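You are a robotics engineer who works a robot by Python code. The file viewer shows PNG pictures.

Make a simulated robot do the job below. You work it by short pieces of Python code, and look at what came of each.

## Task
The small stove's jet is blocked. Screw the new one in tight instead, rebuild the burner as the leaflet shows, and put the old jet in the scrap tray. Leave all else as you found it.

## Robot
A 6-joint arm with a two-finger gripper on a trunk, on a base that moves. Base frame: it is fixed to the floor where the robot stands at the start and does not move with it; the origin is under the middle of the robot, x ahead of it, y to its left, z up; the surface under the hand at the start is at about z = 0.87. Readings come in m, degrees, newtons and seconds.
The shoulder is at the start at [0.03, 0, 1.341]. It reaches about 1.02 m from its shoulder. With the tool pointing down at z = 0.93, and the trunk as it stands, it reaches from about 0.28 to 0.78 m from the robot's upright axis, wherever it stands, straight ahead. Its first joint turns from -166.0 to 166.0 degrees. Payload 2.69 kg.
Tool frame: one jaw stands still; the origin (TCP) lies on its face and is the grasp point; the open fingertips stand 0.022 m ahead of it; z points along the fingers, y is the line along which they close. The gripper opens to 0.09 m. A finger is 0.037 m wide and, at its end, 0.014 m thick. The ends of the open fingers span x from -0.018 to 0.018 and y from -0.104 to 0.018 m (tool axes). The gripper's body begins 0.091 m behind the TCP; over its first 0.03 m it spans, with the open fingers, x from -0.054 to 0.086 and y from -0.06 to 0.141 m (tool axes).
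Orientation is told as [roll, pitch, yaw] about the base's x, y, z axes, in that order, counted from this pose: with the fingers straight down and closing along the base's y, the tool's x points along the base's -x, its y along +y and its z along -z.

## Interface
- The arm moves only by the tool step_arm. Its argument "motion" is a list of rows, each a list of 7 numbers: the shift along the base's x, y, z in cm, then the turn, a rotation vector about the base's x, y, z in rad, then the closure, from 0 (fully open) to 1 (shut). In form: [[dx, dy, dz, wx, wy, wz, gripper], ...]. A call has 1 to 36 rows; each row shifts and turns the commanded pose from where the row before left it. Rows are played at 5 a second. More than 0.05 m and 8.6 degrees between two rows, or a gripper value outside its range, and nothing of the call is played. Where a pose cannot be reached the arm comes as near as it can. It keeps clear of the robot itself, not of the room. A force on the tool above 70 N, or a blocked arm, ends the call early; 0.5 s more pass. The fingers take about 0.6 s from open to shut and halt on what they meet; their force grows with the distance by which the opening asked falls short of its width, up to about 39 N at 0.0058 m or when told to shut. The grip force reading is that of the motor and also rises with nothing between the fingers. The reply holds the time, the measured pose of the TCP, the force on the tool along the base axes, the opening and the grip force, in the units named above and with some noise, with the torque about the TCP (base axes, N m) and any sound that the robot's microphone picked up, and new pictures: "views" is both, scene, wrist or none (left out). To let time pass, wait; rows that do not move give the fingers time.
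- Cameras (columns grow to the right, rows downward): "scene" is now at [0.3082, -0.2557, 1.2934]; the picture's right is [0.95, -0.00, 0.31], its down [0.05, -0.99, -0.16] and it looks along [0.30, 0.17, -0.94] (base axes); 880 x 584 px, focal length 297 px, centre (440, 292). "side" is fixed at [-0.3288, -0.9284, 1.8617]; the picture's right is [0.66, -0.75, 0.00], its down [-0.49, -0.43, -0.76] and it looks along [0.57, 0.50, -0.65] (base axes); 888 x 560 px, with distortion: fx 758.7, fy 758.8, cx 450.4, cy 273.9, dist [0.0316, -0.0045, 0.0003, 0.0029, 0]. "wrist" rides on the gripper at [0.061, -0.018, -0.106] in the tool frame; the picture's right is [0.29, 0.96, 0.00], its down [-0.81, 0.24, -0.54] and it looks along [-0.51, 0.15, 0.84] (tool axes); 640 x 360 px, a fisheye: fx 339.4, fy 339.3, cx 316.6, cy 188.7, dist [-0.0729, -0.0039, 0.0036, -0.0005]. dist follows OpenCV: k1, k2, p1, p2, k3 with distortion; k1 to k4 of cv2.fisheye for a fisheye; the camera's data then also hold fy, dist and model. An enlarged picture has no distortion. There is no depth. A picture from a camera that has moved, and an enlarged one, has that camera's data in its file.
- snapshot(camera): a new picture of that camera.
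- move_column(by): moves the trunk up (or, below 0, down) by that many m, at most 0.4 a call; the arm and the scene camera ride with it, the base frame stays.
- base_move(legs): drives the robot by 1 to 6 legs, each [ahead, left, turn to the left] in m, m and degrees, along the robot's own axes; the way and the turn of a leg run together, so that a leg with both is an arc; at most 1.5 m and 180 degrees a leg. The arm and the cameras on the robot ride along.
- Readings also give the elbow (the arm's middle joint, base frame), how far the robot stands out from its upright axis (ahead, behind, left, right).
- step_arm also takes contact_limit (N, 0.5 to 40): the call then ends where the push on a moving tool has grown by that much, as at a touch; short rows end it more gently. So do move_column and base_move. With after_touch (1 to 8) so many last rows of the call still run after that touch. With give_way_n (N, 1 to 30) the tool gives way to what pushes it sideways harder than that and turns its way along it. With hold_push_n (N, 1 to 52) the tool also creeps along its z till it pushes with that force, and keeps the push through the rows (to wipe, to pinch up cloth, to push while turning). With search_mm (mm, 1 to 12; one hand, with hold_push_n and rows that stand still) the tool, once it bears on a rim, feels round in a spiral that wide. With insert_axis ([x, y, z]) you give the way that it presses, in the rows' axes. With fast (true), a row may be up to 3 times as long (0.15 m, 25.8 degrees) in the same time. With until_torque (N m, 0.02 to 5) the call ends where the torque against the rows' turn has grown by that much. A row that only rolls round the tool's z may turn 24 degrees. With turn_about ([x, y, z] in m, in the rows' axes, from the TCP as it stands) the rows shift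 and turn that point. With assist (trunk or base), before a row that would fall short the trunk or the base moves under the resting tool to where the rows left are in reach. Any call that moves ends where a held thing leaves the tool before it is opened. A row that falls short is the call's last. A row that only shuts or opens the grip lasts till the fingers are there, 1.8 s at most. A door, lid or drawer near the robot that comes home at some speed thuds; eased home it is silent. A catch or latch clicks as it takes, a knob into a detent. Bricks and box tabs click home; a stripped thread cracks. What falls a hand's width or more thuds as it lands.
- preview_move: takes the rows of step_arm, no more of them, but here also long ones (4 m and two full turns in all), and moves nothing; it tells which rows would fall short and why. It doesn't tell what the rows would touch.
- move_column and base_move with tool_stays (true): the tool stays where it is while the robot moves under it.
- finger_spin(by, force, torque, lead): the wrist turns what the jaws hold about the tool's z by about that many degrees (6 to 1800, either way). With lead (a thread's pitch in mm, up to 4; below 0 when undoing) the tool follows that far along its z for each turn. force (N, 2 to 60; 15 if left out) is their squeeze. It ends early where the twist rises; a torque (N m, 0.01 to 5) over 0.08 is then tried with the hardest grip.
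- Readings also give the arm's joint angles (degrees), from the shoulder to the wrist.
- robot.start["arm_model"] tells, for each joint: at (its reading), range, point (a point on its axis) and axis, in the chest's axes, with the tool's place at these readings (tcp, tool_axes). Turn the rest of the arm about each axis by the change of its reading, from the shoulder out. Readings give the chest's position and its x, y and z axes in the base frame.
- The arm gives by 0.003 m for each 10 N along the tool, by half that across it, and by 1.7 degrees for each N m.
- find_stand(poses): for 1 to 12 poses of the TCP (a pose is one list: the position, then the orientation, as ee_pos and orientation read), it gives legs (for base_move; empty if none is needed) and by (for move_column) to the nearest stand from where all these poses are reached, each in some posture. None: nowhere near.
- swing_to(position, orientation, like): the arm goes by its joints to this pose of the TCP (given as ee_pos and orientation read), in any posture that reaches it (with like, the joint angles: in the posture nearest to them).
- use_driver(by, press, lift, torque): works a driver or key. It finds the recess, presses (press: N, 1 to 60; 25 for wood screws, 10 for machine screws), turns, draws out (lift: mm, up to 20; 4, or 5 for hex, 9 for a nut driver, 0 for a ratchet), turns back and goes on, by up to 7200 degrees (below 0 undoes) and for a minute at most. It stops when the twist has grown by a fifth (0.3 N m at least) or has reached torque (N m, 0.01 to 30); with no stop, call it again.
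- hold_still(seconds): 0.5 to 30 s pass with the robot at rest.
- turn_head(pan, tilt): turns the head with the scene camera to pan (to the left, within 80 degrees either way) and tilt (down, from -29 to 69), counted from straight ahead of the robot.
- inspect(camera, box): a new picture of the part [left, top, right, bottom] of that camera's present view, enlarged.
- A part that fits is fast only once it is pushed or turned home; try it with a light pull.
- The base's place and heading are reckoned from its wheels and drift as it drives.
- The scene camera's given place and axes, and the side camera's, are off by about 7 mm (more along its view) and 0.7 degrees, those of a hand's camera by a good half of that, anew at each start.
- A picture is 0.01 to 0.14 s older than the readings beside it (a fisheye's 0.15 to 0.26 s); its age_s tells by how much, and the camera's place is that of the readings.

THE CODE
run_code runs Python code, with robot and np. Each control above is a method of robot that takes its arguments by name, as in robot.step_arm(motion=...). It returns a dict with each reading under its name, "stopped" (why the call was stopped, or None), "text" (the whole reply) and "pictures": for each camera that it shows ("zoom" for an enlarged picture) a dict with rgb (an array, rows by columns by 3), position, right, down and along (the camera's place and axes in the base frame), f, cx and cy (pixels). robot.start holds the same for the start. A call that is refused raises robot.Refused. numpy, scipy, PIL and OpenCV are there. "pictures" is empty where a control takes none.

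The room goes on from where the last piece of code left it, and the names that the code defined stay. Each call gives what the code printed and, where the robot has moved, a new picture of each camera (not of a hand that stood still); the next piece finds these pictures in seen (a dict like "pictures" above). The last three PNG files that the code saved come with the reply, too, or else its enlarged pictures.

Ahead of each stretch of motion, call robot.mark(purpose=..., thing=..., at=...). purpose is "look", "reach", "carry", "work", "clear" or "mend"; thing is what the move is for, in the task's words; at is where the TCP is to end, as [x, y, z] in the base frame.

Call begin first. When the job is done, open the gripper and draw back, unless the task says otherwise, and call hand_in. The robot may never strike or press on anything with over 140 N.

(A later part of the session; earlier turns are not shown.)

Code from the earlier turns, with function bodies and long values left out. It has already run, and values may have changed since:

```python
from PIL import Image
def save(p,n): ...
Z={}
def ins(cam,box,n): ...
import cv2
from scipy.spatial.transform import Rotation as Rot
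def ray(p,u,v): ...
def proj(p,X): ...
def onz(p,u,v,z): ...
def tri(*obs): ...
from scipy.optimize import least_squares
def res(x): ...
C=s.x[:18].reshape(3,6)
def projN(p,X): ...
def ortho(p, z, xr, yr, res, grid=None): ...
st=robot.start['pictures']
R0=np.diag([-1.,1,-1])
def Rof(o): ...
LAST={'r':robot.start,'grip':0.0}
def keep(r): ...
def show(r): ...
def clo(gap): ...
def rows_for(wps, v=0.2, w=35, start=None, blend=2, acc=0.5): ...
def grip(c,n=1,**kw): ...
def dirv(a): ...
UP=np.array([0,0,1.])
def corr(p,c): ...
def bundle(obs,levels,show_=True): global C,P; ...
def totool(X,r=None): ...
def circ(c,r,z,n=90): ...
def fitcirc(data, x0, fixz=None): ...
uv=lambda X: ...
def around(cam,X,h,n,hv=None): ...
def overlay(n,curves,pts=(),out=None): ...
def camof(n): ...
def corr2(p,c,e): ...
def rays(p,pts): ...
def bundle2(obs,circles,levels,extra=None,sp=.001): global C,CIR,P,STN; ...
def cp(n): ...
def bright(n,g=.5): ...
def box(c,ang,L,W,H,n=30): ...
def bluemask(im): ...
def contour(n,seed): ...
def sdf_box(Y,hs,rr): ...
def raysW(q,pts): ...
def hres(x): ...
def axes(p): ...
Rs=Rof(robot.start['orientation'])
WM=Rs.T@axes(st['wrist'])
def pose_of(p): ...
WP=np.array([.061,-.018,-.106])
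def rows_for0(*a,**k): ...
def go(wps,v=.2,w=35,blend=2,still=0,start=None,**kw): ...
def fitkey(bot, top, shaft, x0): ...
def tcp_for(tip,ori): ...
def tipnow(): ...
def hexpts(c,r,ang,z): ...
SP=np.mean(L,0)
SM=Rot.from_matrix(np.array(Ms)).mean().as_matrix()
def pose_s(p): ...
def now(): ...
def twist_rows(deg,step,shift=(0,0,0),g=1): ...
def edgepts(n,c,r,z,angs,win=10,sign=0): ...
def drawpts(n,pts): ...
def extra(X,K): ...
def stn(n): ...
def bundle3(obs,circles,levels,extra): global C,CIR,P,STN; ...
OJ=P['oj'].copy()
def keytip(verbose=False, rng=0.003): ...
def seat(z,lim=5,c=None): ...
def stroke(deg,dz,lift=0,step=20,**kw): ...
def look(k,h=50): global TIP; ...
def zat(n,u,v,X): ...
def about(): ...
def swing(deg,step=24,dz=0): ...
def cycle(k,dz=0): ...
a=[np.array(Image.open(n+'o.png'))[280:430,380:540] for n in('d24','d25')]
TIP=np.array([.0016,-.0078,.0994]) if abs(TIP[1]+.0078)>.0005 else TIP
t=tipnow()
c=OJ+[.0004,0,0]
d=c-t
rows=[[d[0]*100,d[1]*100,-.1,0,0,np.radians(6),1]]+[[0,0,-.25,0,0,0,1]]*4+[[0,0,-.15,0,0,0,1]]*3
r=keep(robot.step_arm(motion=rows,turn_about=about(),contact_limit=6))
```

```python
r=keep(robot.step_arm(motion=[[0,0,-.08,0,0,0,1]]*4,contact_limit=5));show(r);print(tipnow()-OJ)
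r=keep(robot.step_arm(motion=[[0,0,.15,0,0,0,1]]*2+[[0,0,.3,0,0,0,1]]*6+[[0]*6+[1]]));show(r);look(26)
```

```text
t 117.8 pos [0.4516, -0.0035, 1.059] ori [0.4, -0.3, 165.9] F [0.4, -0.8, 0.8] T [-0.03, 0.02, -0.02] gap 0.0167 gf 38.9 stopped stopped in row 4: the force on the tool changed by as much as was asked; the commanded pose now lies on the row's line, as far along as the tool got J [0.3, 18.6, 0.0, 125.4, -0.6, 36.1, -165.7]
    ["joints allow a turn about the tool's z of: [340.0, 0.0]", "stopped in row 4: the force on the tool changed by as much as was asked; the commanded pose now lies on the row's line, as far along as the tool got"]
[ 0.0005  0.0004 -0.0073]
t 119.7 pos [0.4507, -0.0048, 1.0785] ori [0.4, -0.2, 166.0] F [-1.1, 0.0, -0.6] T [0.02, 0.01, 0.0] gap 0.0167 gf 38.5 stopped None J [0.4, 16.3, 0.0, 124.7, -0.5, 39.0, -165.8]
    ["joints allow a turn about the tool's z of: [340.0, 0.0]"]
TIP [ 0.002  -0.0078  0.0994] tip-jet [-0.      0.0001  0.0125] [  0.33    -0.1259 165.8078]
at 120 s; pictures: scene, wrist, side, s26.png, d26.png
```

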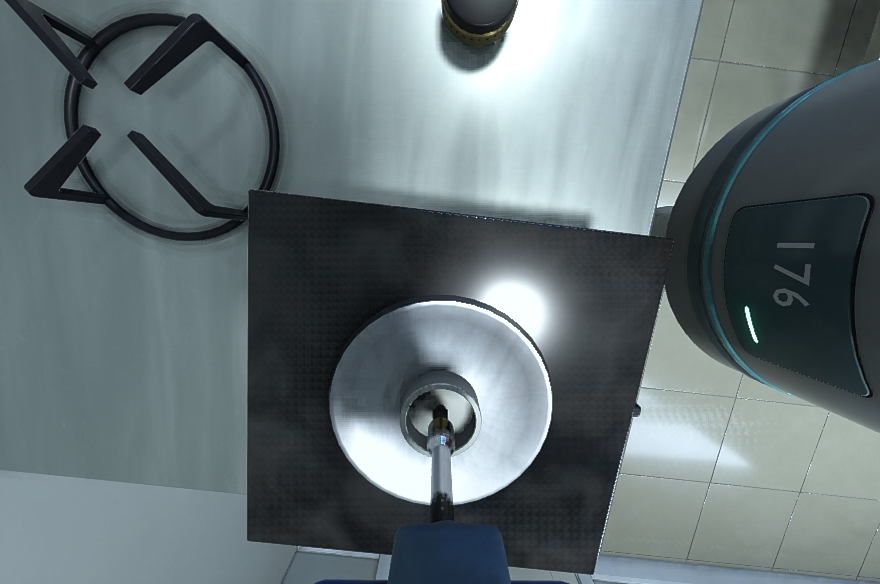

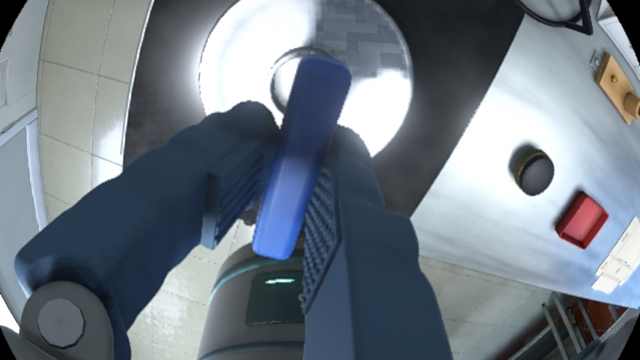

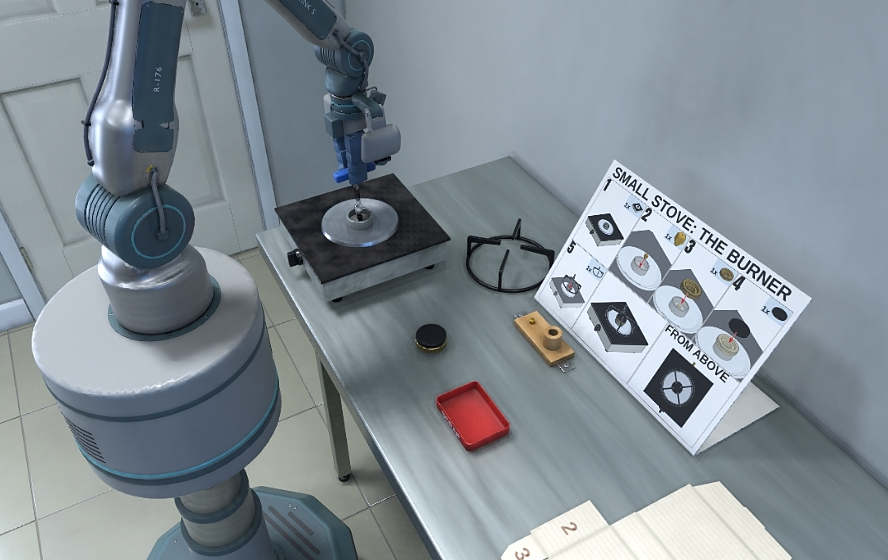

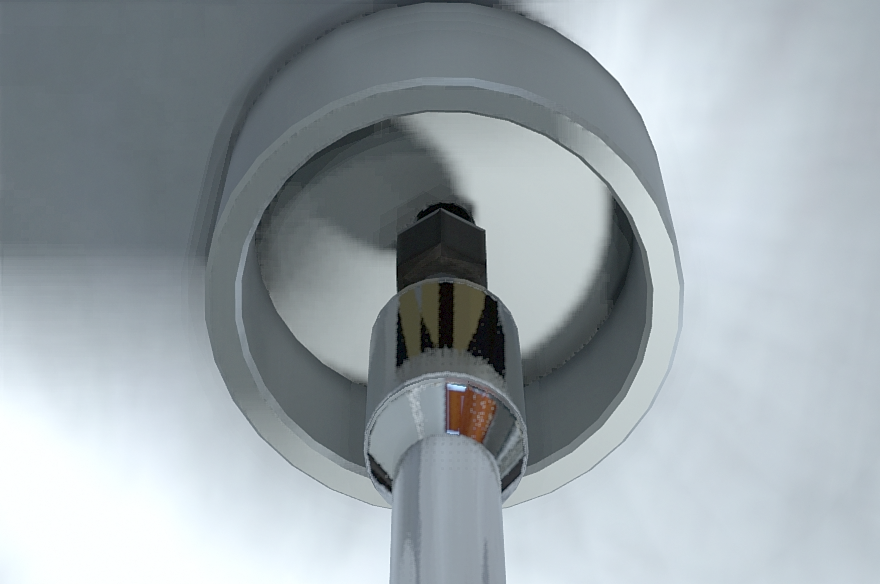

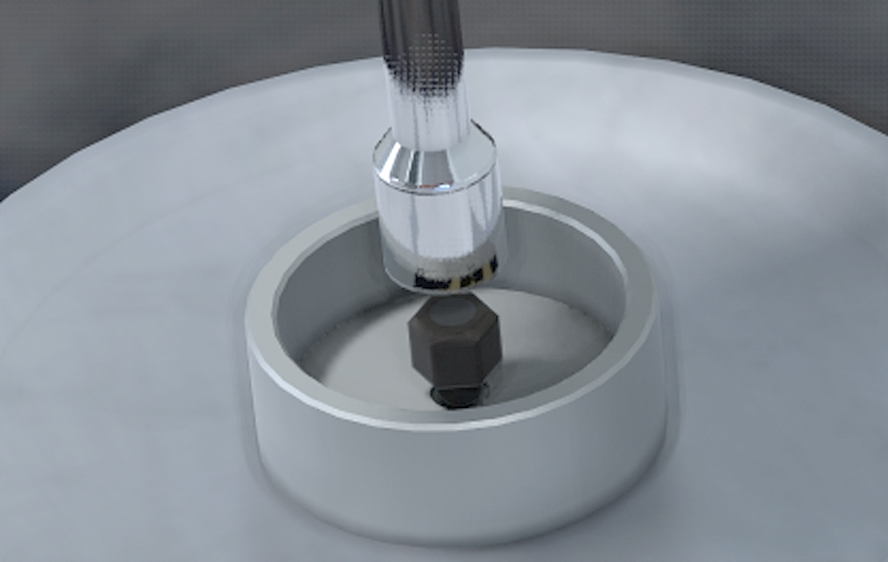

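```python
def hexfit(ns,x0):
    # edge fit of a hex prism (centre of underside, yaw, lean) to the visible lower outline
    G=[]
    for n in ns:
        q=cp(n);g=cv2.GaussianBlur(np.sqrt(q['rgb'].astype(np.float32)).mean(2),(0,0),1.0);G.append((q,cv2.Sobel(g,cv2.CV_32F,1,0)/8,cv2.Sobel(g,cv2.CV_32F,0,1)/8))
    return G
tiles=[]
for k in range(21,27):
    im=(255*(Z['d%d'%k]['rgb']/255.)**.45).astype(np.uint8)[290:420,400:520];im=cv2.resize(im,None,fx=4,fy=4,interpolation=cv2.INTER_CUBIC)
    for rz in np.arange(0,.006,.001):
        u,v=proj(cp('d%d'%k),OJ*[1,1,0]+.005*dirv(221)+(.9571+rz)*UP);cv2.line(im,(0,int((v-290)*4)),(110,int((v-290)*4)),(255,0,0),1)
    u,v=proj(cp('d%d'%k),OJ*[1,1,0]+.961*UP);cv2.line(im,(int((u-400)*4),0),(int((u-400)*4),520),(0,255,0),1)
    tiles.append(im)
Image.fromarray(np.vstack([np.hstack(tiles[:3]),np.hstack(tiles[3:])])).save('a.png')
around('scene',OJ-.002*UP,20,'s26b');bright('s26b',.4)
ins('side',[582,195,702,255],'b')
```

```text
at 120 s; pictures: a.png, s26b.png, b.png
```

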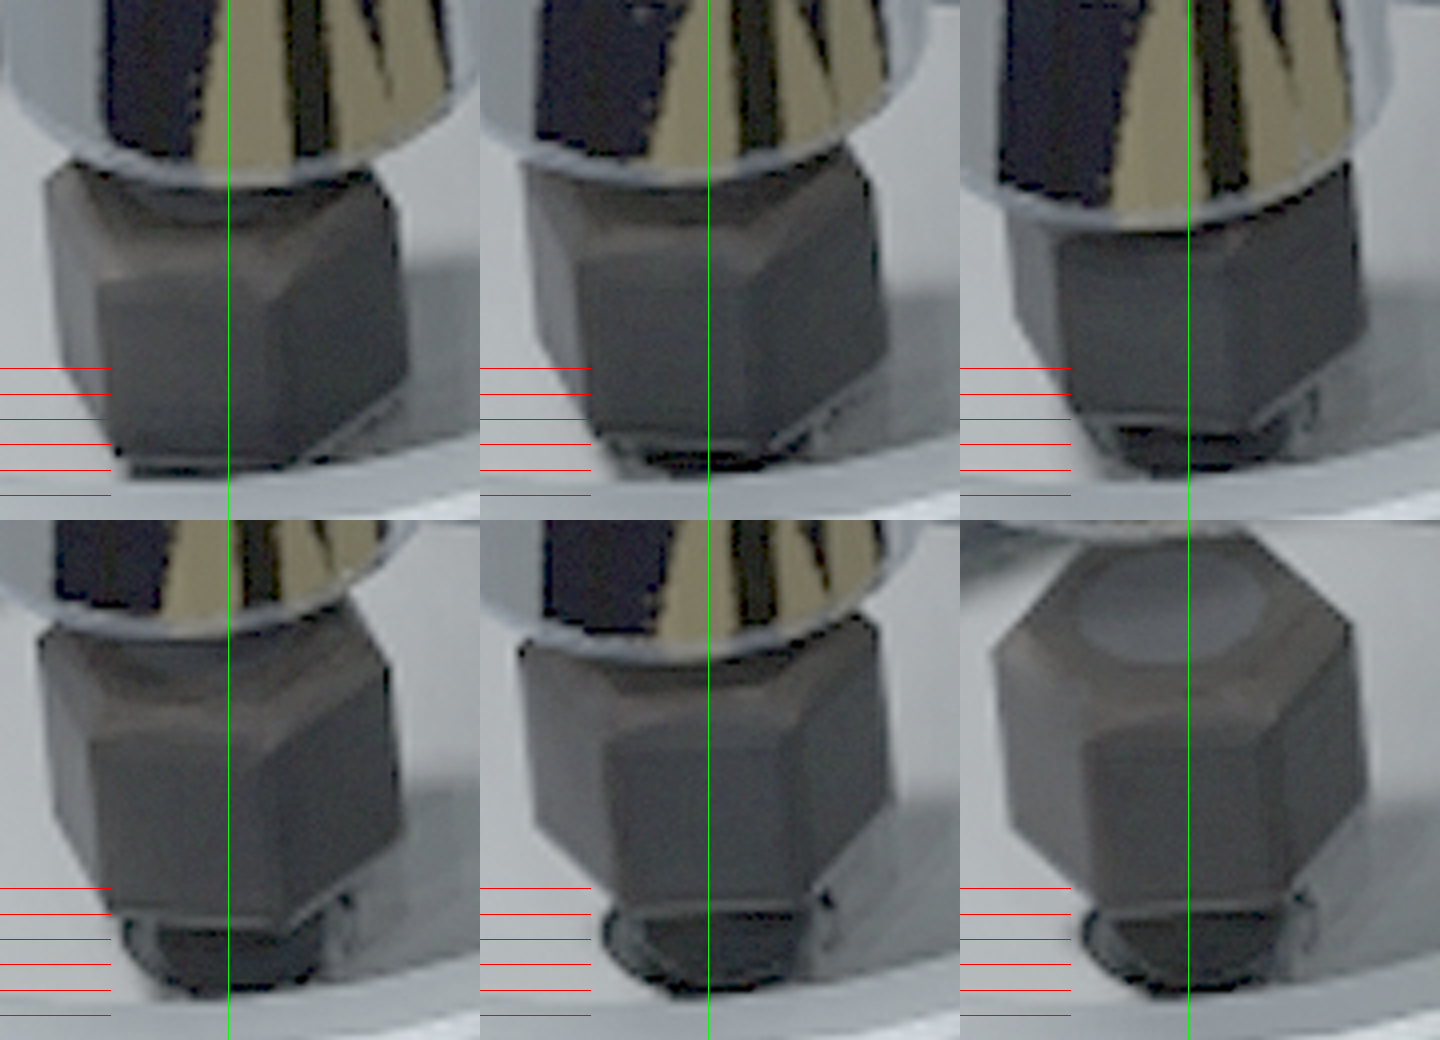

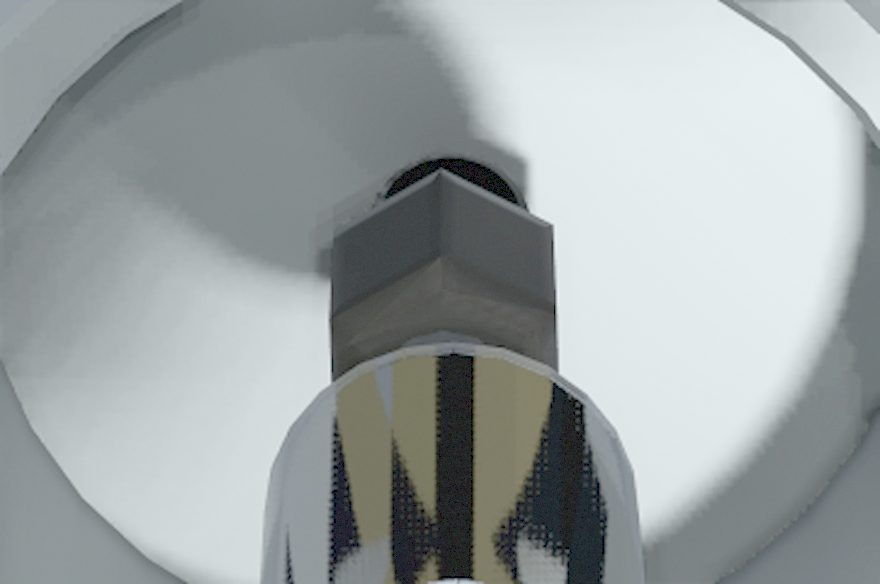

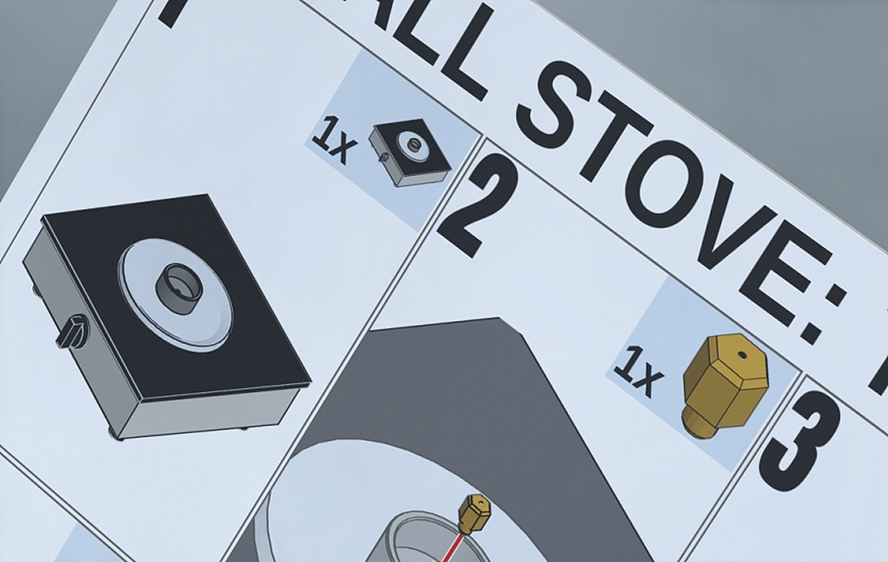

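```python
tl=lambda u,v:((u-960)/4+400-.375,(v-520)/4+290-.375)
pts={('b',256):(tl(1285,898),(442,169)),('u',256):(tl(1275,725),(442,258)),('b',316):(tl(1370,793),(333,237)),('u',316):(tl(1352,628),(331,318)),('b',196):(tl(1103,905),(552,225)),('u',196):(tl(1085,745),(555,315))}
for k,(a,b) in pts.items():
    X,e=tri((cp('d26'),*a),(cp('s26b'),*b));print(k,(X-.00575*dirv(k[1])-OJ*[1,1,0]-[0,0,.9571])*1000,e)
Z['s26c']=around('scene',OJ+.004*UP,50,'s26c')
y=pose_s(Z['s26c'])[1][2];ep=edgepts('s26c',OJ,.0225,.9708,np.arange(-80,81,8)+y+90,win=7,sign=1);print(fitcirc([('s26c',ep)],[.455,.002,.022,.97],fixz=.9708))
print(cv2.phaseCorrelate(Z['d21']['rgb'][400:562,200:700].mean(2),Z['d26']['rgb'][400:562,200:700].mean(2)))
```

```text
('b', 256) [0.4063 0.1426 4.1866] [0.0, 0.0]
('u', 256) [ 0.4946  0.1388 11.0163] [0.0001, 0.0001]
('b', 316) [0.4661 0.617  4.1809] [0.0, 0.0]
('u', 316) [ 0.3185  0.5031 10.786 ] [0.0, 0.0]
('b', 196) [ 0.2957 -0.1206  4.421 ] [0.0001, 0.0001]
('u', 196) [ 0.4974  0.3817 10.4105] [0.0, 0.0]
(array([0.4544, 0.0033, 0.0221, 0.97  ]), array([ 0.03,  0.04, -0.  , -0.09, -0.09,  0.03,  0.01, -0.02,  0.06,  0.07,  0.05,  0.15, -0.08, -0.14, -0.06, -0.03,  0.02, -0.03,  0.02,  0.06, -0.  ]))
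((-0.11929263322116412, 0.005652120989509513), 0.6727953114376731)
at 120 s; pictures: s26c.png
```

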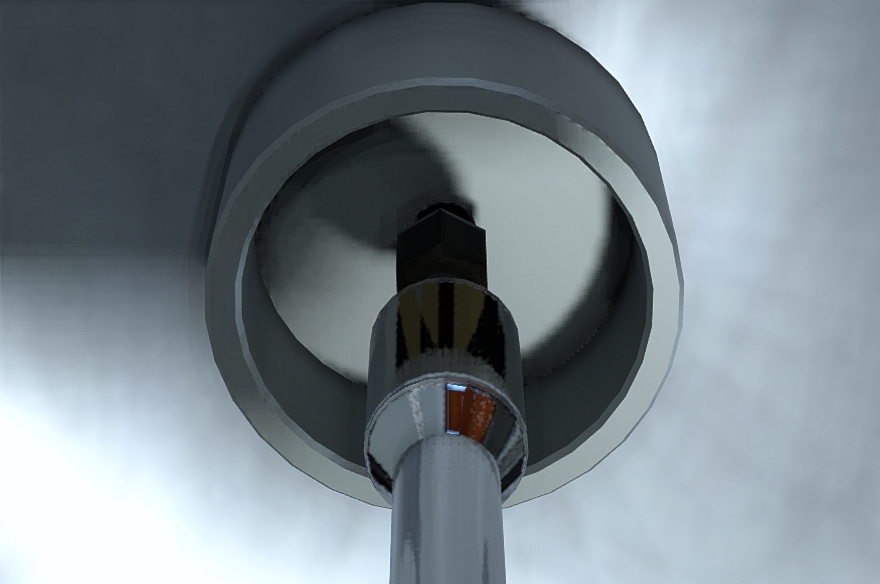

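```python
def intool(n,ref):
    # camera data of picture n expressed in the tool frame (ref: scene picture of the same station)
    if n[0]=='w':
        q=dict(Z[n]);q['position']=WP.copy();q['right'],q['down'],q['along']=WM.T;return corr(q,C[2])
    if n[0]=='s':
        q=dict(Z[n]);q['position']=SP.copy();q['right'],q['down'],q['along']=SM.T;return corr(q,C[0])
    q=cp(n);p,o=pose_s(Z[ref]);R=Rof(o);q['position']=R.T@(q['position']-p)
    for k in('right','down','along'):q[k]=R.T@q[k]
    return q
ins('wrist',[215,85,305,175],'w26a');ins('wrist',[300,110,400,210],'w26b')
p,o=now();around('side',p+Rof(o)@[0,-.012,-.005],26,'d26f')
bright('w26a',.6);bright('w26b',.6);bright('d26f',.7)
```

```text
at 120 s; pictures: w26a.png, w26b.png, d26f.png
```

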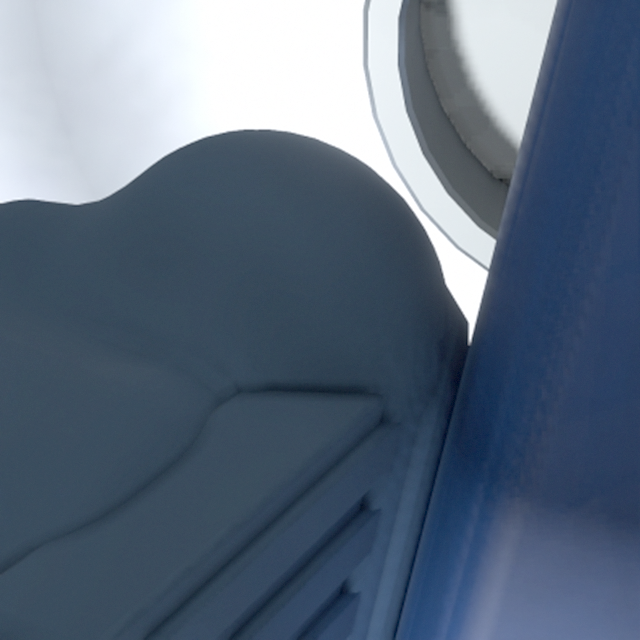

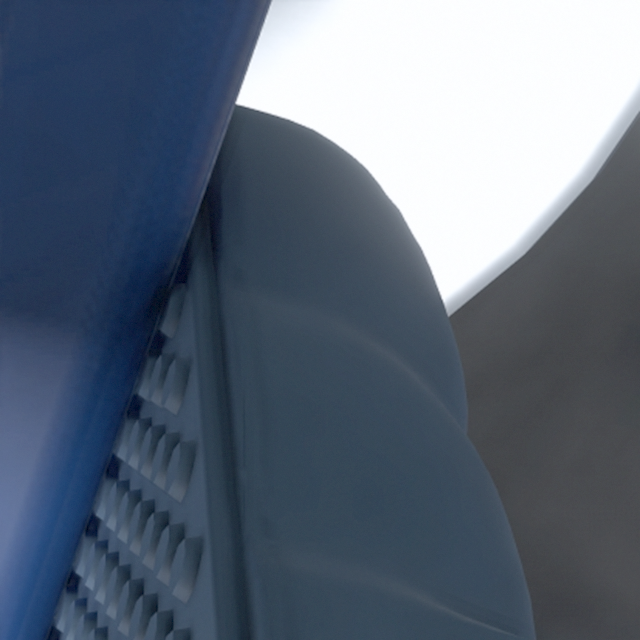

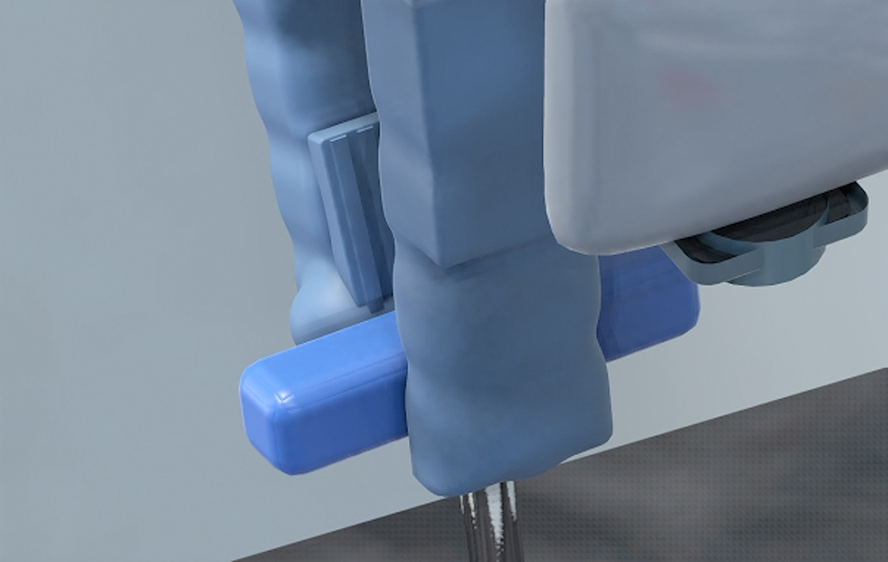

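View /workdir/runs/start0/d4.png

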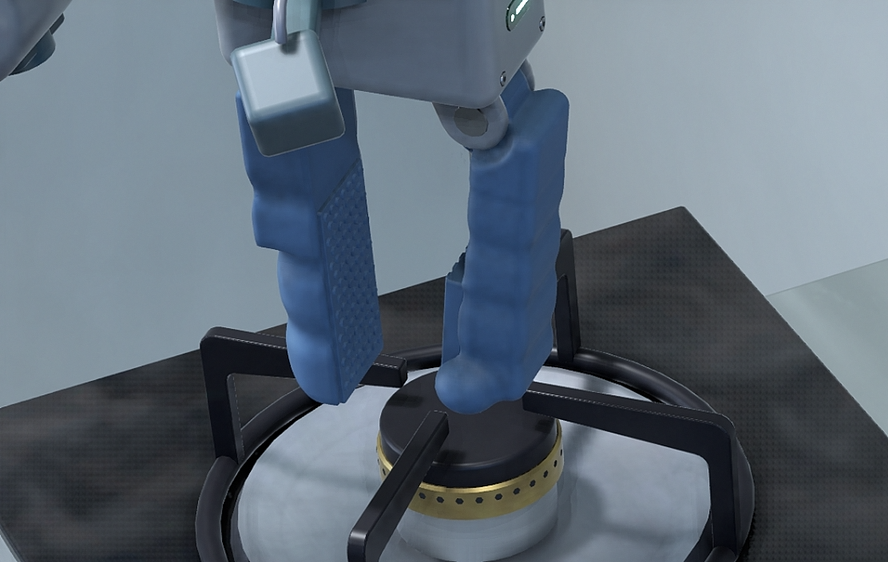

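```python
def fitsphere(data,x0):
    def res(x):
        out=[]
        for q,pts in data:
            D=raysW(q,pts);v=x[:3]-q['position'];out+=list((np.linalg.norm(np.cross(D,v),axis=1)-x[3])*1000)
        return out
    s=least_squares(res,x0,x_scale=.001);return s.x,np.round(s.fun,2)
print('gap27',fitsphere([(intool('w4_stove',None),[(150,157),(180,148),(210,154),(232,172),(243,195)]),(intool('d4_cap','s4'),[(364,145),(372,118),(372,173),(395,196),(428,204),(455,198)])],[.01,-.037,.007,.009]))
print('gap56',fitsphere([(intool('w9',None),[(100,182),(135,171),(175,184),(205,213),(217,245)]),(intool('d9','s9'),[(484,385),(490,365),(490,402),(505,414),(525,417)])],[.01,-.066,.007,.009]))
print('gap90',fitsphere([(intool('b',None),[(225,78),(250,68),(275,76),(288,92)]),(intool('b2','s3_hold') if 0 else None,[])][:1]+[( (lambda q:(q.update(position=Rs.T@(q['position']-pose_of(st['wrist'])[0]),right=Rs.T@q['right'],down=Rs.T@q['down'],along=Rs.T@q['along']),q)[1])(corr(Z['b2'],C[1])),[(313,400),(322,365),(322,432),(350,460),(392,469),(430,459)])],[.01,-.1,-.01,.009]) if 0 else '')
def fmask(n):
    h=cv2.cvtColor(cv2.GaussianBlur(Z[n]['rgb'],(0,0),1.2),cv2.COLOR_RGB2HSV).astype(int)
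    m=((h[...,0]>=100)&(h[...,0]<=122)&(h[...,1]>95)).astype(np.uint8)
    m=cv2.morphologyEx(m,cv2.MORPH_CLOSE,np.ones((9,9)));return cv2.morphologyEx(m,cv2.MORPH_OPEN,np.ones((5,5)))
views=[('w4_stove',None),('w13',None),('w26b',None),('s4_stove',None),('s13',None),('s8',None),('d4','s4'),('d4_cap','s4'),('d10j','s10'),('d14','s14'),('d15','s15'),('d26f','s26')]
T=[]
for n,_ in views:
    im=Z[n]['rgb'].copy();m=fmask(n);im[m==0]=(im[m==0]*.5+[120,120,0]).astype(np.uint8);T.append(cv2.resize(im,(400,300)))
Image.fromarray(np.vstack([np.hstack(T[i:i+4]) for i in(0,4,8)])).save('a.png')
```

```text
gap27 (array([ 0.0121, -0.0373,  0.006 ,  0.0091]), array([ 0.26, -0.14, -0.25, -0.31, -0.28,  0.36, -0.21,  0.43,  0.31, -0.01, -0.14]))
gap56 (array([ 0.0122, -0.0645,  0.0045,  0.0091]), array([ 0.15,  0.05, -0.45, -0.33,  0.38,  0.33, -0.42,  0.43,  0.13, -0.27]))
gap90
at 120 s; pictures: a.png
```

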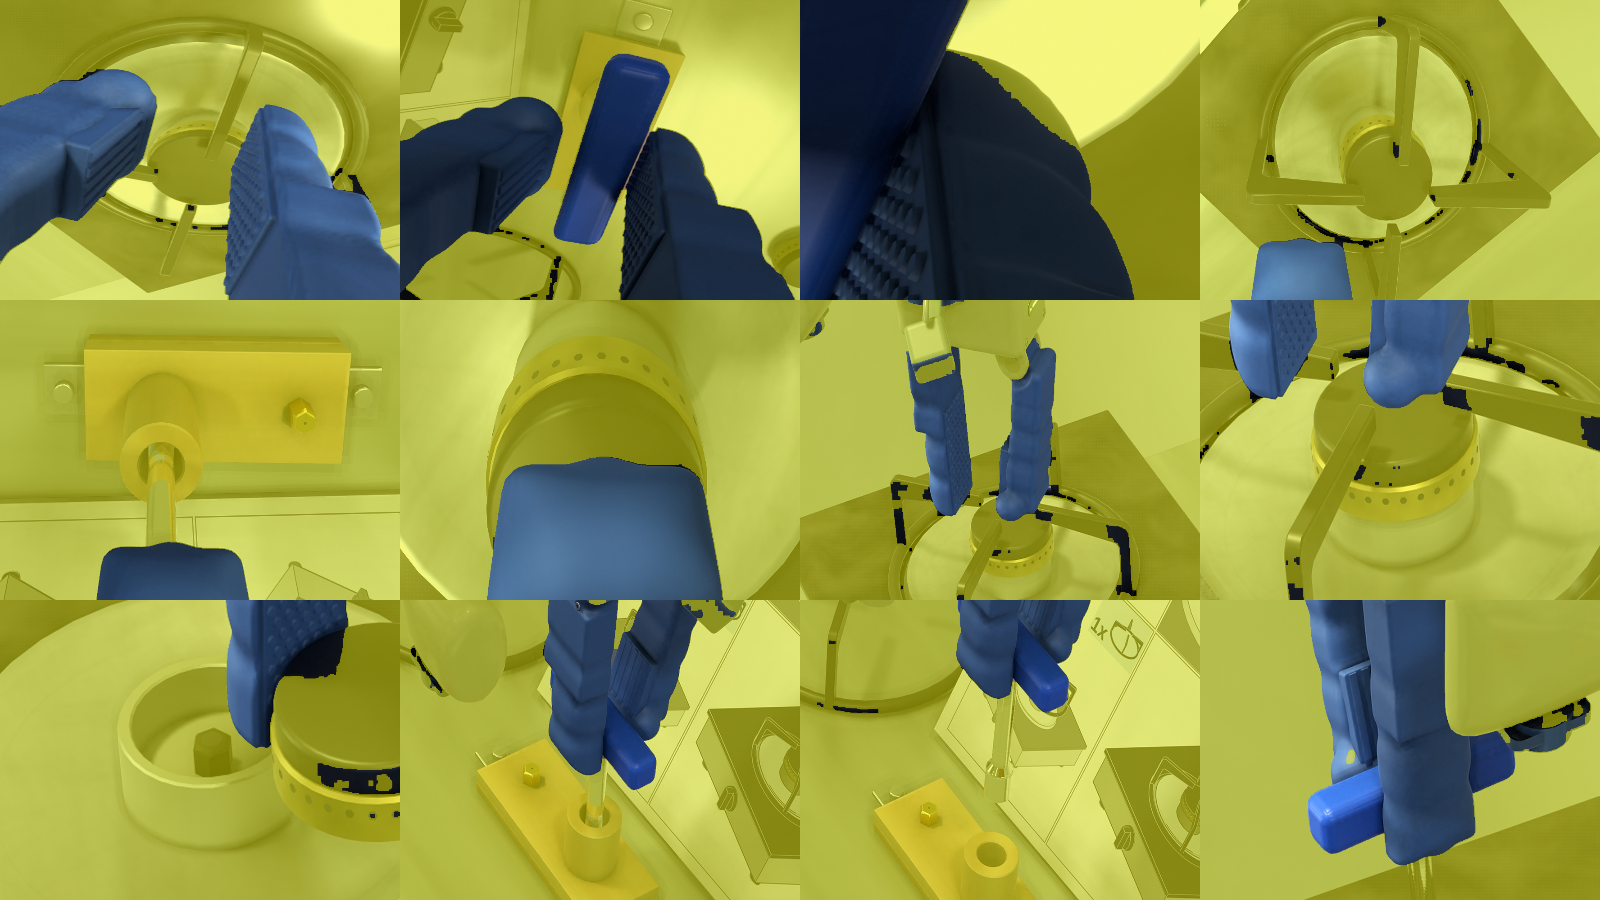

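```python
xs=np.arange(-.024,.0241,.0005);ys=np.arange(-.004,.0241,.0005);zs=np.arange(-.02,.0281,.0005)
Vx=np.stack(np.meshgrid(xs,ys,zs,indexing='ij'),-1);Vf=Vx.reshape(-1,3)
def carve(views,Vf,sym=True):
    viol=np.zeros(len(Vf),int)
    for n,ref in views:
        q=intool(n,ref);m=fmask(n);out=np.zeros(len(Vf),bool)
        for sx in((1,-1) if sym else (1,)):
            uv=projN(q,Vf*[sx,1,1]);u=np.round(uv[:,0]).astype(int);v=np.round(uv[:,1]).astype(int)
            ok=(u>=0)&(v>=0)&(u<m.shape[1])&(v<m.shape[0]);o=np.zeros(len(Vf),bool);o[ok]=m[v[ok],u[ok]]==0;out|=o
        viol+=out
    return viol
vv=[v for v in views if v[0] not in('w26b','d10j','s8')]
occ=(carve(vv,Vf)<=1).reshape(Vx.shape[:3])
import matplotlib;matplotlib.use('Agg');import matplotlib.pyplot as plt
```

```text
Traceback (most recent call last):
  File "code65", line 14, in <module>
    import matplotlib;matplotlib.use('Agg');import matplotlib.pyplot as plt
    ^^^^^^^^^^^^^^^^^
ModuleNotFoundError: No module named 'matplotlib'
at 120 s; pictures: none, as the robot has not moved
```

```python
for z in [-.015,-.01,-.005,0,.005,.008,.011,.014,.016,.018,.02,.021,.022,.023]:
    k=np.argmin(abs(zs-z));S_=occ[:,:,k]
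    if not S_.any():print(z,'empty');continue
    out=[]
    for x_ in[0,.005,.01,.013,.015,.017,.018,.019,.02,.021]:
        row=S_[np.argmin(abs(xs-x_))]
        out.append('%4.1f..%4.1f'%(ys[row].min()*1000,ys[row].max()*1000) if row.any() else '    --    ')
    print('z%5.1f'%(z*1000),' | '.join(out))
```

```text
z-15.0 -2.0..24.0 | -1.0..23.0 |  0.5..19.0 |  1.5..17.0 |  2.0..14.5 |  3.0..14.0 |  4.0..13.5 |  4.5..13.0 |  4.5..12.0 |  5.0..11.5
z-10.0 -4.0..24.0 | -1.0..23.0 |  0.0..19.0 |  1.5..16.5 |  1.5..15.5 |  2.5..14.0 |  2.5..13.5 |  3.0..12.5 |  3.0..12.0 |  3.0..11.0
z -5.0 -4.0..24.0 | -3.0..22.5 |  0.5..18.5 |  1.0..17.0 |  2.0..15.5 |  2.5..14.0 |  2.5..13.5 |  2.5..12.5 |  3.0..11.5 |  3.5..10.5
z  0.0 -4.0..24.0 | -3.0..21.5 |  0.0..19.0 |  1.0..17.0 |  1.5..15.5 |  2.0..14.0 |  2.5..13.0 |  3.0..12.0 |  3.0..10.5 |  3.5.. 9.0
z  5.0 -4.0..24.0 | -2.5..22.0 |  0.0..19.0 |  1.0..17.0 |  2.0..15.0 |  2.5..10.0 |  2.5.. 9.5 |  2.5.. 9.5 |  3.0.. 8.5 |     --    
z  8.0 -4.0..23.5 | -2.5..22.5 |  0.0..19.5 |  1.5..17.0 |  2.0..14.5 |  3.0..10.5 |  2.5.. 8.0 |  3.0.. 6.0 |     --     |     --    
z 11.0 -3.0..21.5 | -2.5..21.5 |  0.0..19.5 |  1.0..17.0 |  2.0..14.5 |  4.5..10.0 |  5.5.. 8.5 |     --     |     --     |     --    
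z 14.0 -1.5..19.5 | -1.0..19.0 |  0.0..19.0 |  1.0..16.5 |  3.0..14.0 |  4.5.. 8.0 |     --     |     --     |     --     |     --    
z 16.0 -1.0..18.0 |  0.0..17.5 |  0.5..17.0 |  1.5..16.0 |  3.0..13.5 |  4.5.. 6.0 |     --     |     --     |     --     |     --    
z 18.0  1.0..16.5 |  1.0..15.0 |  1.5..15.0 |  2.0..14.5 |  3.0..12.5 |     --     |     --     |     --     |     --     |     --    
z 20.0  2.0..14.0 |  2.5..13.0 |  2.5..12.5 |  3.0..11.5 |  4.5.. 7.5 |     --     |     --     |     --     |     --     |     --    
z 21.0  2.5..13.0 |  3.0..12.0 |  3.5..11.5 |  5.0..10.0 |     --     |     --     |     --     |     --     |     --     |     --    
z 22.0  3.0..12.0 |  4.0..10.5 |  4.0..10.5 |     --     |     --     |     --     |     --     |     --     |     --     |     --    
z 23.0  4.5..11.0 |  4.5.. 9.5 |  6.0.. 9.5 |     --     |     --     |     --     |     --     |     --     |     --     |     --
at 120 s; pictures: none, as the robot has not moved
```

```python
PIVOT=np.array([-50.5,-84.]);LJ=90.6;RR=9.2
def roller(gap):
    y=-(gap+RR);return y,PIVOT[1]+np.sqrt(LJ**2-(y-PIVOT[0])**2)
print([np.round(roller(g),1) for g in(10,16.7,27.5,56.4,90)])
def sd_fix(Y):
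    a=sdf_box(Y-[0,7.9,-19],np.array([16.5,7.1,41]),4.);b=sdf_box(Y-[0,1.5,-19.5],np.array([14,1.5,41]),.7)
    return np.minimum(a,b)
def sd_rol(Y,gap):
    y,z=roller(gap);d=Y-[0,y,z];d[...,0]=np.maximum(np.abs(d[...,0])-12.1,0);return np.linalg.norm(d,axis=-1)-RR
def sd_body(Y,gap):
    y,z=roller(gap);a=np.array([y,z])-PIVOT;a/=np.linalg.norm(a);n=np.array([-a[1],a[0]]);n=n if n[0]<0 else -n
    d=Y[...,1:]-[y,z];L=np.stack([Y[...,0],d@n-7,d@a+38],-1);return sdf_box(L,np.array([17.5,8,41]),4.)
def cup_pts():
    a=np.radians(np.arange(0,360,3));c,s=np.cos(a),np.sin(a);out=[]
    for r_,z in[(21.8,-.6),(22.4,0),(23.8,0),(25.2,0),(25.8,-.6),(21.8,-3),(21.8,-6),(21.8,-9)]:out.append(np.stack([r_*c,r_*s,z+0*c],1))
    g=np.stack(np.meshgrid(np.arange(-21,22,1.5),np.arange(-21,22,1.5)),-1).reshape(-1,2);g=g[np.hypot(*g.T)<21.8]
    return np.vstack(out),np.c_[g,np.full(len(g),-13.5)]
WALL,FLOOR=cup_pts()
def jet_pts(top):
    V=np.array([[np.cos(a),np.sin(a)] for a in np.radians(np.arange(0,361,60))]);t=np.linspace(0,1,8)[:,None]
    ring=np.vstack([V[i]*(1-t)+V[i+1]*t for i in range(6)])
    return np.vstack([np.c_[ring*r_,np.full(len(ring),top-dz)] for r_,dz in[(4.6,0),(5.2,.5),(5.77,1.1),(5.77,2),(5.77,3),(5.77,4),(5.77,5),(5.77,6),(5.77,7),(5.77,7.9)]])
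def Rbt(beta,theta): return Rot.from_euler('yx',[beta,theta],degrees=True).as_matrix()@R0
def grad(f,Y):
    g=np.array([f((Y+e)[None])[0]-f((Y-e)[None])[0] for e in np.eye(3)*.05]);return g/np.linalg.norm(g)
def evalg(beta,theta,x0,z0,top=-1.2,off=(0,0),full=False,extra_open=0):
    # x0,z0: place of the lower end-sphere's centre at gap 10; y is found by touching the jet with the fixed jaw
    R=Rbt(beta,theta);J=jet_pts(top)+[off[0],off[1],0];yr,zr=roller(10)
    sx=12.1 if (R@[1,0,0])[2]<0 else -12.1
    T=np.array([x0+off[0],-13+off[1],z0])-R@[sx,yr,zr];T[1]+=6
    for _ in range(25):
        d=sd_fix((J-T)@R).min();T[1]-=d
        if abs(d)<.01:break
    if abs(d)>.05:return None
    Y=(J-T)@R;gap=18.
    for _ in range(25):
        d=sd_rol(Y,gap).min();gap-=d
        if abs(d)<.01 or gap<2:break
    if gap<2:return None
    wf=np.exp(-sd_fix(Y)/.03);cf=(Y*wf[:,None]).sum(0)/wf.sum();wr=np.exp(-sd_rol(Y,gap)/.03);cr=(Y*wr[:,None]).sum(0)/wr.sum()
    nf=grad(sd_fix,cf);nr=grad(lambda y:sd_rol(y,gap),cr);l=(cr-cf)/np.linalg.norm(cr-cf)
    af=np.degrees(np.arccos(np.clip(nf@l,-1,1)));ar=np.degrees(np.arccos(np.clip(-nr@l,-1,1)))
    W=(WALL-T)@R;F=(FLOOR-T)@R
    cl=[sd_fix(W).min(),sd_fix(F).min(),sd_rol(W,gap+extra_open).min(),sd_body(W,gap+extra_open).min()]
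    return dict(T=T,gap=gap,af=af,ar=ar,cl=np.array(cl),cf=R@cf+T,cr=R@cr+T,cft=cf,crt=cr,nf=R@nf,nr=R@nr)
import itertools,time
t0=time.time();res_=[]
for beta,theta,x0,z0 in itertools.product([20,30,40,50],[0,10,20,30],[-3,0,3],[1,2.5,4]):
    e=evalg(beta,theta,x0,z0)
    if e:res_.append((beta,theta,x0,z0,e))
print(time.time()-t0)
res_.sort(key=lambda r:-r[4]['cl'].min())
for b,t,x0,z0,e in res_[:40]:print(b,t,x0,z0,'gap%.1f af%.0f ar%.0f'%(e['gap'],e['af'],e['ar']),np.round(e['cl'],1),np.round(e['cf'],1),np.round(e['cr'],1),np.round(e['cft'],1))
```

```text
[array([-19.2,   1. ]), array([-25.9,   3.2]), array([-36.7,   5.5]), array([-65.6,   5.3]), array([-99.2,  -7.6])]
0.5452420711517334
40 10 3 2.5 gap5.1 af32 ar44 [-3.1  3.1  2.4 -3.1] [-2.8  5.  -2.3] [ 2.6 -4.5 -1.7] [-13.   -0.   11.1]
50 0 3 4 gap6.6 af30 ar45 [-4.   2.3  2.4 -2.1] [-2.9  5.  -2.3] [ 2.6 -4.5 -1.7] [-13.2  -0.    9.6]
30 10 3 2.5 gap4.3 af29 ar45 [-4.5  1.3  3.3 -2.3] [-1.9  5.  -2.3] [ 2.5 -4.3 -1.5] [-12.   -0.   10.6]
50 10 0 1 gap4.3 af45 ar46 [-3.4  3.7  1.1 -4.5] [-2.7  4.7 -1.9] [ 1.9 -4.9 -2.2] [-15.5   2.2   7.4]
50 0 0 4 gap4.4 af35 ar48 [-4.5  2.3  3.6 -1.3] [-2.9  5.  -2.3] [ 1.8 -4.1 -1.3] [-15.1   1.7   7.3]
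50 0 3 2.5 gap8.4 af28 ar38 [-4.6  0.8  0.2 -3.9] [-2.4  5.  -2.9] [ 2.9 -5.  -2.3] [-12.7  -0.    8.7]
40 0 3 4 gap6.4 af29 ar41 [-5.1  0.2  2.8 -2. ] [-2.4  5.  -3.2] [ 2.6 -4.4 -1.6] [-12.6  -0.   10. ]
40 10 0 1 gap6.1 af56 ar41 [-4.9  1.6  0.5 -5.1] [-3.1  4.2 -2.1] [ 1.  -5.  -2.3] [-14.    0.4   8.1]
50 0 3 1 gap9.3 af26 ar28 [-5.2 -0.6 -1.1 -5. ] [-1.9  5.  -3.3] [ 2.8 -5.  -2.3] [-12.3  -0.    7.6]
50 10 3 1 gap8.0 af29 ar36 [-2.9  3.7 -0.7 -5.4] [-2.9  5.  -2.3] [ 2.9 -5.  -2.3] [-13.5   0.    9.9]
30 10 0 2.5 gap4.6 af35 ar46 [-5.5  1.3  3.5 -2.4] [-2.9  5.  -2.3] [ 1.1 -4.2 -1.4] [-13.7   0.2   9.6]
40 10 3 1 gap7.9 af29 ar35 [-3.9  1.6 -0.6 -5.5] [-2.3  5.  -2.3] [ 2.9 -5.  -2.3] [-12.4  -0.    9.6]
30 10 3 1 gap7.8 af26 ar34 [-5.5 -0.2 -0.5 -5.6] [-1.5  5.  -2.3] [ 2.9 -5.  -2.3] [-11.6  -0.    9.1]
40 0 3 2.5 gap8.3 af27 ar34 [-5.9 -1.3  0.3 -3.8] [-2.1  5.  -3.7] [ 2.9 -5.  -2.3] [-12.2  -0.    9. ]
50 0 0 2.5 gap7.9 af51 ar39 [-5.9  0.8  0.7 -3.6] [-2.9  5.  -2.3] [ 0.6 -5.  -2.3] [-13.9   0.4   6.3]
40 0 0 4 gap6.0 af53 ar46 [-6.3  0.2  3.4 -1.8] [-2.9  5.  -2.3] [ 1.  -4.2 -1.4] [-13.9   0.4   7.7]
50 0 0 1 gap9.3 af16 ar26 [-6.5 -0.6 -0.7 -4.8] [-2.7  5.  -2.5] [ 0.2 -5.  -2.3] [-13.1  -0.    5.3]
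50 0 -3 2.5 gap5.1 af53 ar38 [-6.5  0.8  1.5 -3.4] [-2.9  5.  -2.3] [-1.5 -4.8 -2. ] [-15.8   2.6   4. ]
30 10 0 1 gap7.9 af21 ar33 [-6.6 -0.2 -0.1 -5.5] [-2.9  5.  -2.3] [ 0.4 -5.  -2.3] [-13.   -0.    8.3]
40 0 3 1 gap9.3 af26 ar24 [-6.6 -2.8 -1.1 -5. ] [-1.7  5.  -4.2] [ 2.8 -5.  -2.3] [-11.9  -0.    8. ]
20 10 3 2.5 gap3.5 af26 ar46 [-6.7  0.1  4.2 -1.5] [-1.1  5.  -2.3] [ 2.3 -4.  -1.2] [-11.1  -0.   10.2]
30 0 3 4 gap6.1 af31 ar33 [-6.8 -1.3  3.1 -1.9] [-2.   5.  -4.6] [ 2.5 -4.3 -1.5] [-12.1  -0.   11. ]
50 0 -3 1 gap7.7 af32 ar25 [-6.9 -0.6 -0.7 -4.8] [-2.9  5.  -2.3] [-2.4 -5.  -2.3] [-14.7   1.5   3.1]
40 0 -3 1 gap7.9 af23 ar25 [-6.9 -2.8 -0.6 -4.8] [-3.   4.8 -2.3] [-2.6 -5.  -2.3] [-14.2   1.1   3.5]
30 10 -3 1 gap2.8 af57 ar40 [-7.  -0.   2.7 -3.2] [-2.9  5.  -2.3] [-1.6 -4.4 -1.6] [-15.8   2.5   7.2]
20 10 0 2.5 gap4.4 af26 ar46 [-7.   0.1  2.5 -2.1] [-2.6  5.  -2.3] [ 0.8 -4.1 -1.3] [-12.5  -0.    9.7]
40 0 0 2.5 gap8.3 af18 ar38 [-7.  -1.3  0.7 -3.8] [-2.8  5.  -2.5] [ 0.4 -5.  -2.3] [-13.1  -0.    6.7]
40 0 -3 2.5 gap5.8 af41 ar37 [-7.  -1.3  1.5 -3.4] [-2.9  5.  -2.3] [-2.  -4.7 -2. ] [-15.3   1.9   4.6]
30 0 0 4 gap6.3 af22 ar43 [-7.  -1.3  3.5 -1.9] [-2.8  5.  -2.7] [ 0.7 -4.2 -1.4] [-13.   -0.    8.2]
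30 0 3 1 gap9.3 af27 ar21 [-7.  -3.9 -1.  -5. ] [-1.4  5.  -5.1] [ 2.8 -5.  -2.3] [-11.4  -0.    8.5]
30 0 3 2.5 gap8.2 af28 ar29 [-7.  -2.7  0.4 -3.7] [-1.7  5.  -5. ] [ 2.8 -5.  -2.3] [-11.7  -0.    9.9]
40 0 0 1 gap9.3 af16 ar23 [-7.  -2.8 -0.7 -4.8] [-2.5  5.  -3. ] [ 0.2 -5.  -2.3] [-12.8  -0.    5.7]
20 0 3 1 gap9.3 af25 ar18 [-7.  -5.1 -1.2 -5. ] [-0.8  5.  -5.3] [ 2.8 -5.  -2.3] [-10.7  -0.    8.2]
20 0 3 2.5 gap8.2 af27 ar26 [-7.  -3.9  0.5 -3.9] [-1.1  5.  -5.4] [ 2.8 -5.  -2.3] [-10.9  -0.    9.8]
20 0 3 4 gap6.0 af31 ar29 [-7.  -2.5  3.4 -1.7] [-1.4  5.  -5.3] [ 2.4 -4.2 -1.4] [-11.2  -0.   11.3]
30 0 -3 2.5 gap6.3 af30 ar37 [-7.  -2.7  1.4 -3.6] [-2.9  5.  -2.3] [-2.4 -4.8 -2. ] [-14.6   1.4   5.1]
20 10 3 1 gap7.8 af23 ar34 [-7.  -1.1 -0.6 -5.7] [-1.   5.  -2.3] [ 2.8 -5.  -2.3] [-10.7  -0.    8.7]
30 0 -3 1 gap9.0 af51 ar23 [-7.1 -3.9 -1.3 -5. ] [-2.9  5.  -2.3] [-2.7 -5.  -2.3] [-13.8   0.3   3.8]
20 0 -3 2.5 gap7.9 af51 ar36 [-7.1 -3.9 -0.9 -3.9] [-2.9  5.  -2.3] [-2.7 -4.9 -2.2] [-13.8   0.3   5.5]
20 0 -3 4 gap3.7 af86 ar49 [-7.1 -2.5  2.9 -0.3] [-3.2  4.5 -2.3] [-2.1 -4.  -1.2] [-14.1   0.7   7. ]
at 120 s; pictures: none, as the robot has not moved
```

```python
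q=intool('d4','s4')
def onx(q,u,v,x):
    o,d=ray(q,u,v);return o+d*(x-o[0])/d[0]
def jawang(gap):
    y,z=roller(gap);return np.arctan2(y-PIVOT[0],z-PIVOT[1])
def rotjaw(yz,g0,g1):
    a=jawang(g1)-jawang(g0);d=np.array(yz)-PIVOT;return PIVOT+np.array([d[0]*np.cos(a)+d[1]*np.sin(a),-d[0]*np.sin(a)+d[1]*np.cos(a)])
for u,v in[(515,398),(526,385),(528,330),(530,250),(537,150),(540,125)]:
    X=onx(q,u,v,.017)*1000;print('near',np.round(X,1),np.round(rotjaw(X[1:],27.5,16.7),1))
for u,v in[(553,348),(556,290),(560,235),(562,200),(568,105),(560,91)]:
    X=onx(q,u,v,-.015)*1000;print('far',np.round(X,1),np.round(rotjaw(X[1:],27.5,16.7),1))
print('bowl',fitcirc([('s10f',[(478,188),(324,340),(631,335),(480,488),(370,228),(585,228),(590,445)]),('d10',[(146,350),(250,468),(400,492),(540,470),(300,205),(190,268)])],[.455,.003,.077,.957]))
print(LAST['r']['joint angles'])
def prev(wps,start=None):
    p,o=start or now();rows=[];R=Rot.from_euler('xyz',o,degrees=True)
    for p2,o2 in wps:
        R2=Rot.from_euler('xyz',o2,degrees=True);rows.append([*((np.array(p2)-p)*100),*(R2*R.inv()).as_rotvec(),1]);p,R=np.array(p2),R2
    r=robot.preview_move(motion=rows);print(r['text']);return r
m=OJ*[1,1,0]
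wps=[(tcp_for(m+.975*UP,[0,0,y]),[0,0,y]) for y in(80,-20)]+[(tcp_for(m+.965*UP,[f,0,-20]),[f,0,-20]) for f in(15,30,45,60)]+[(tcp_for(m+z*UP,[f,0,-20]),[f,0,-20]) for f,z in((78,.976),(90,1.01))]
wps+=[(tcp_for([.28,-.44,.98],[88,0,-20]),[88,0,-20]),(tcp_for([.28,-.44,.905],[70,0,-20]),[70,0,-20]),(tcp_for([.28,-.44,.895],[40,0,-20]),[40,0,-20])]
r_=prev(wps);print({k:v for k,v in r_.items() if k not in('text','pictures')})
```

```text
near [ 17.  -53.9   4.8] [-43.    4.6]
near [ 17.  -57.7  -0.5] [-47.5  -0.3]
near [ 17.  -59.9 -20.2] [-52.1 -19.5]
near [ 17.  -62.8 -48. ] [-58.3 -46.8]
near [ 17.  -67.7 -82. ] [-67.3 -79.9]
near [ 17.  -69.2 -90.4] [-69.9 -88.1]
far [-15.  -53.1   9. ] [-41.8   8.6]
far [-15.  -55.7 -12.1] [-46.9 -12. ]
far [-15.  -58.4 -31.8] [-52.  -31.2]
far [-15. -60. -44.] [-55.1 -43.2]
far [-15.  -64.3 -76.7] [-63.3 -75. ]
far [-15.  -62.2 -80.9] [-61.7 -79.5]
bowl (array([0.4551, 0.0033, 0.0756, 0.9567]), array([-0.66, -0.03, -1.06, -1.15,  1.12, -0.28,  0.93,  0.59, -1.37, -1.16,  2.49,  0.58,  0.02]))
[0.4, 16.3, 0.0, 124.7, -0.5, 39.0, -165.8]
would fall short: row 9, 10 (row 9: the arm would meet the robot's body; short by 0.243 m and 1.0 degrees; another posture of the arm reaches the last pose; with assist the robot looks for a place from which the rows are in reach)
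{'stopped': None, 'would fall short': "row 9, 10 (row 9: the arm would meet the robot's body; short by 0.243 m and 1.0 degrees; another posture of the arm reaches the last pose; with assist the robot looks for a place from which the rows are in reach)"}
at 120 s; pictures: scene, wrist, side
```

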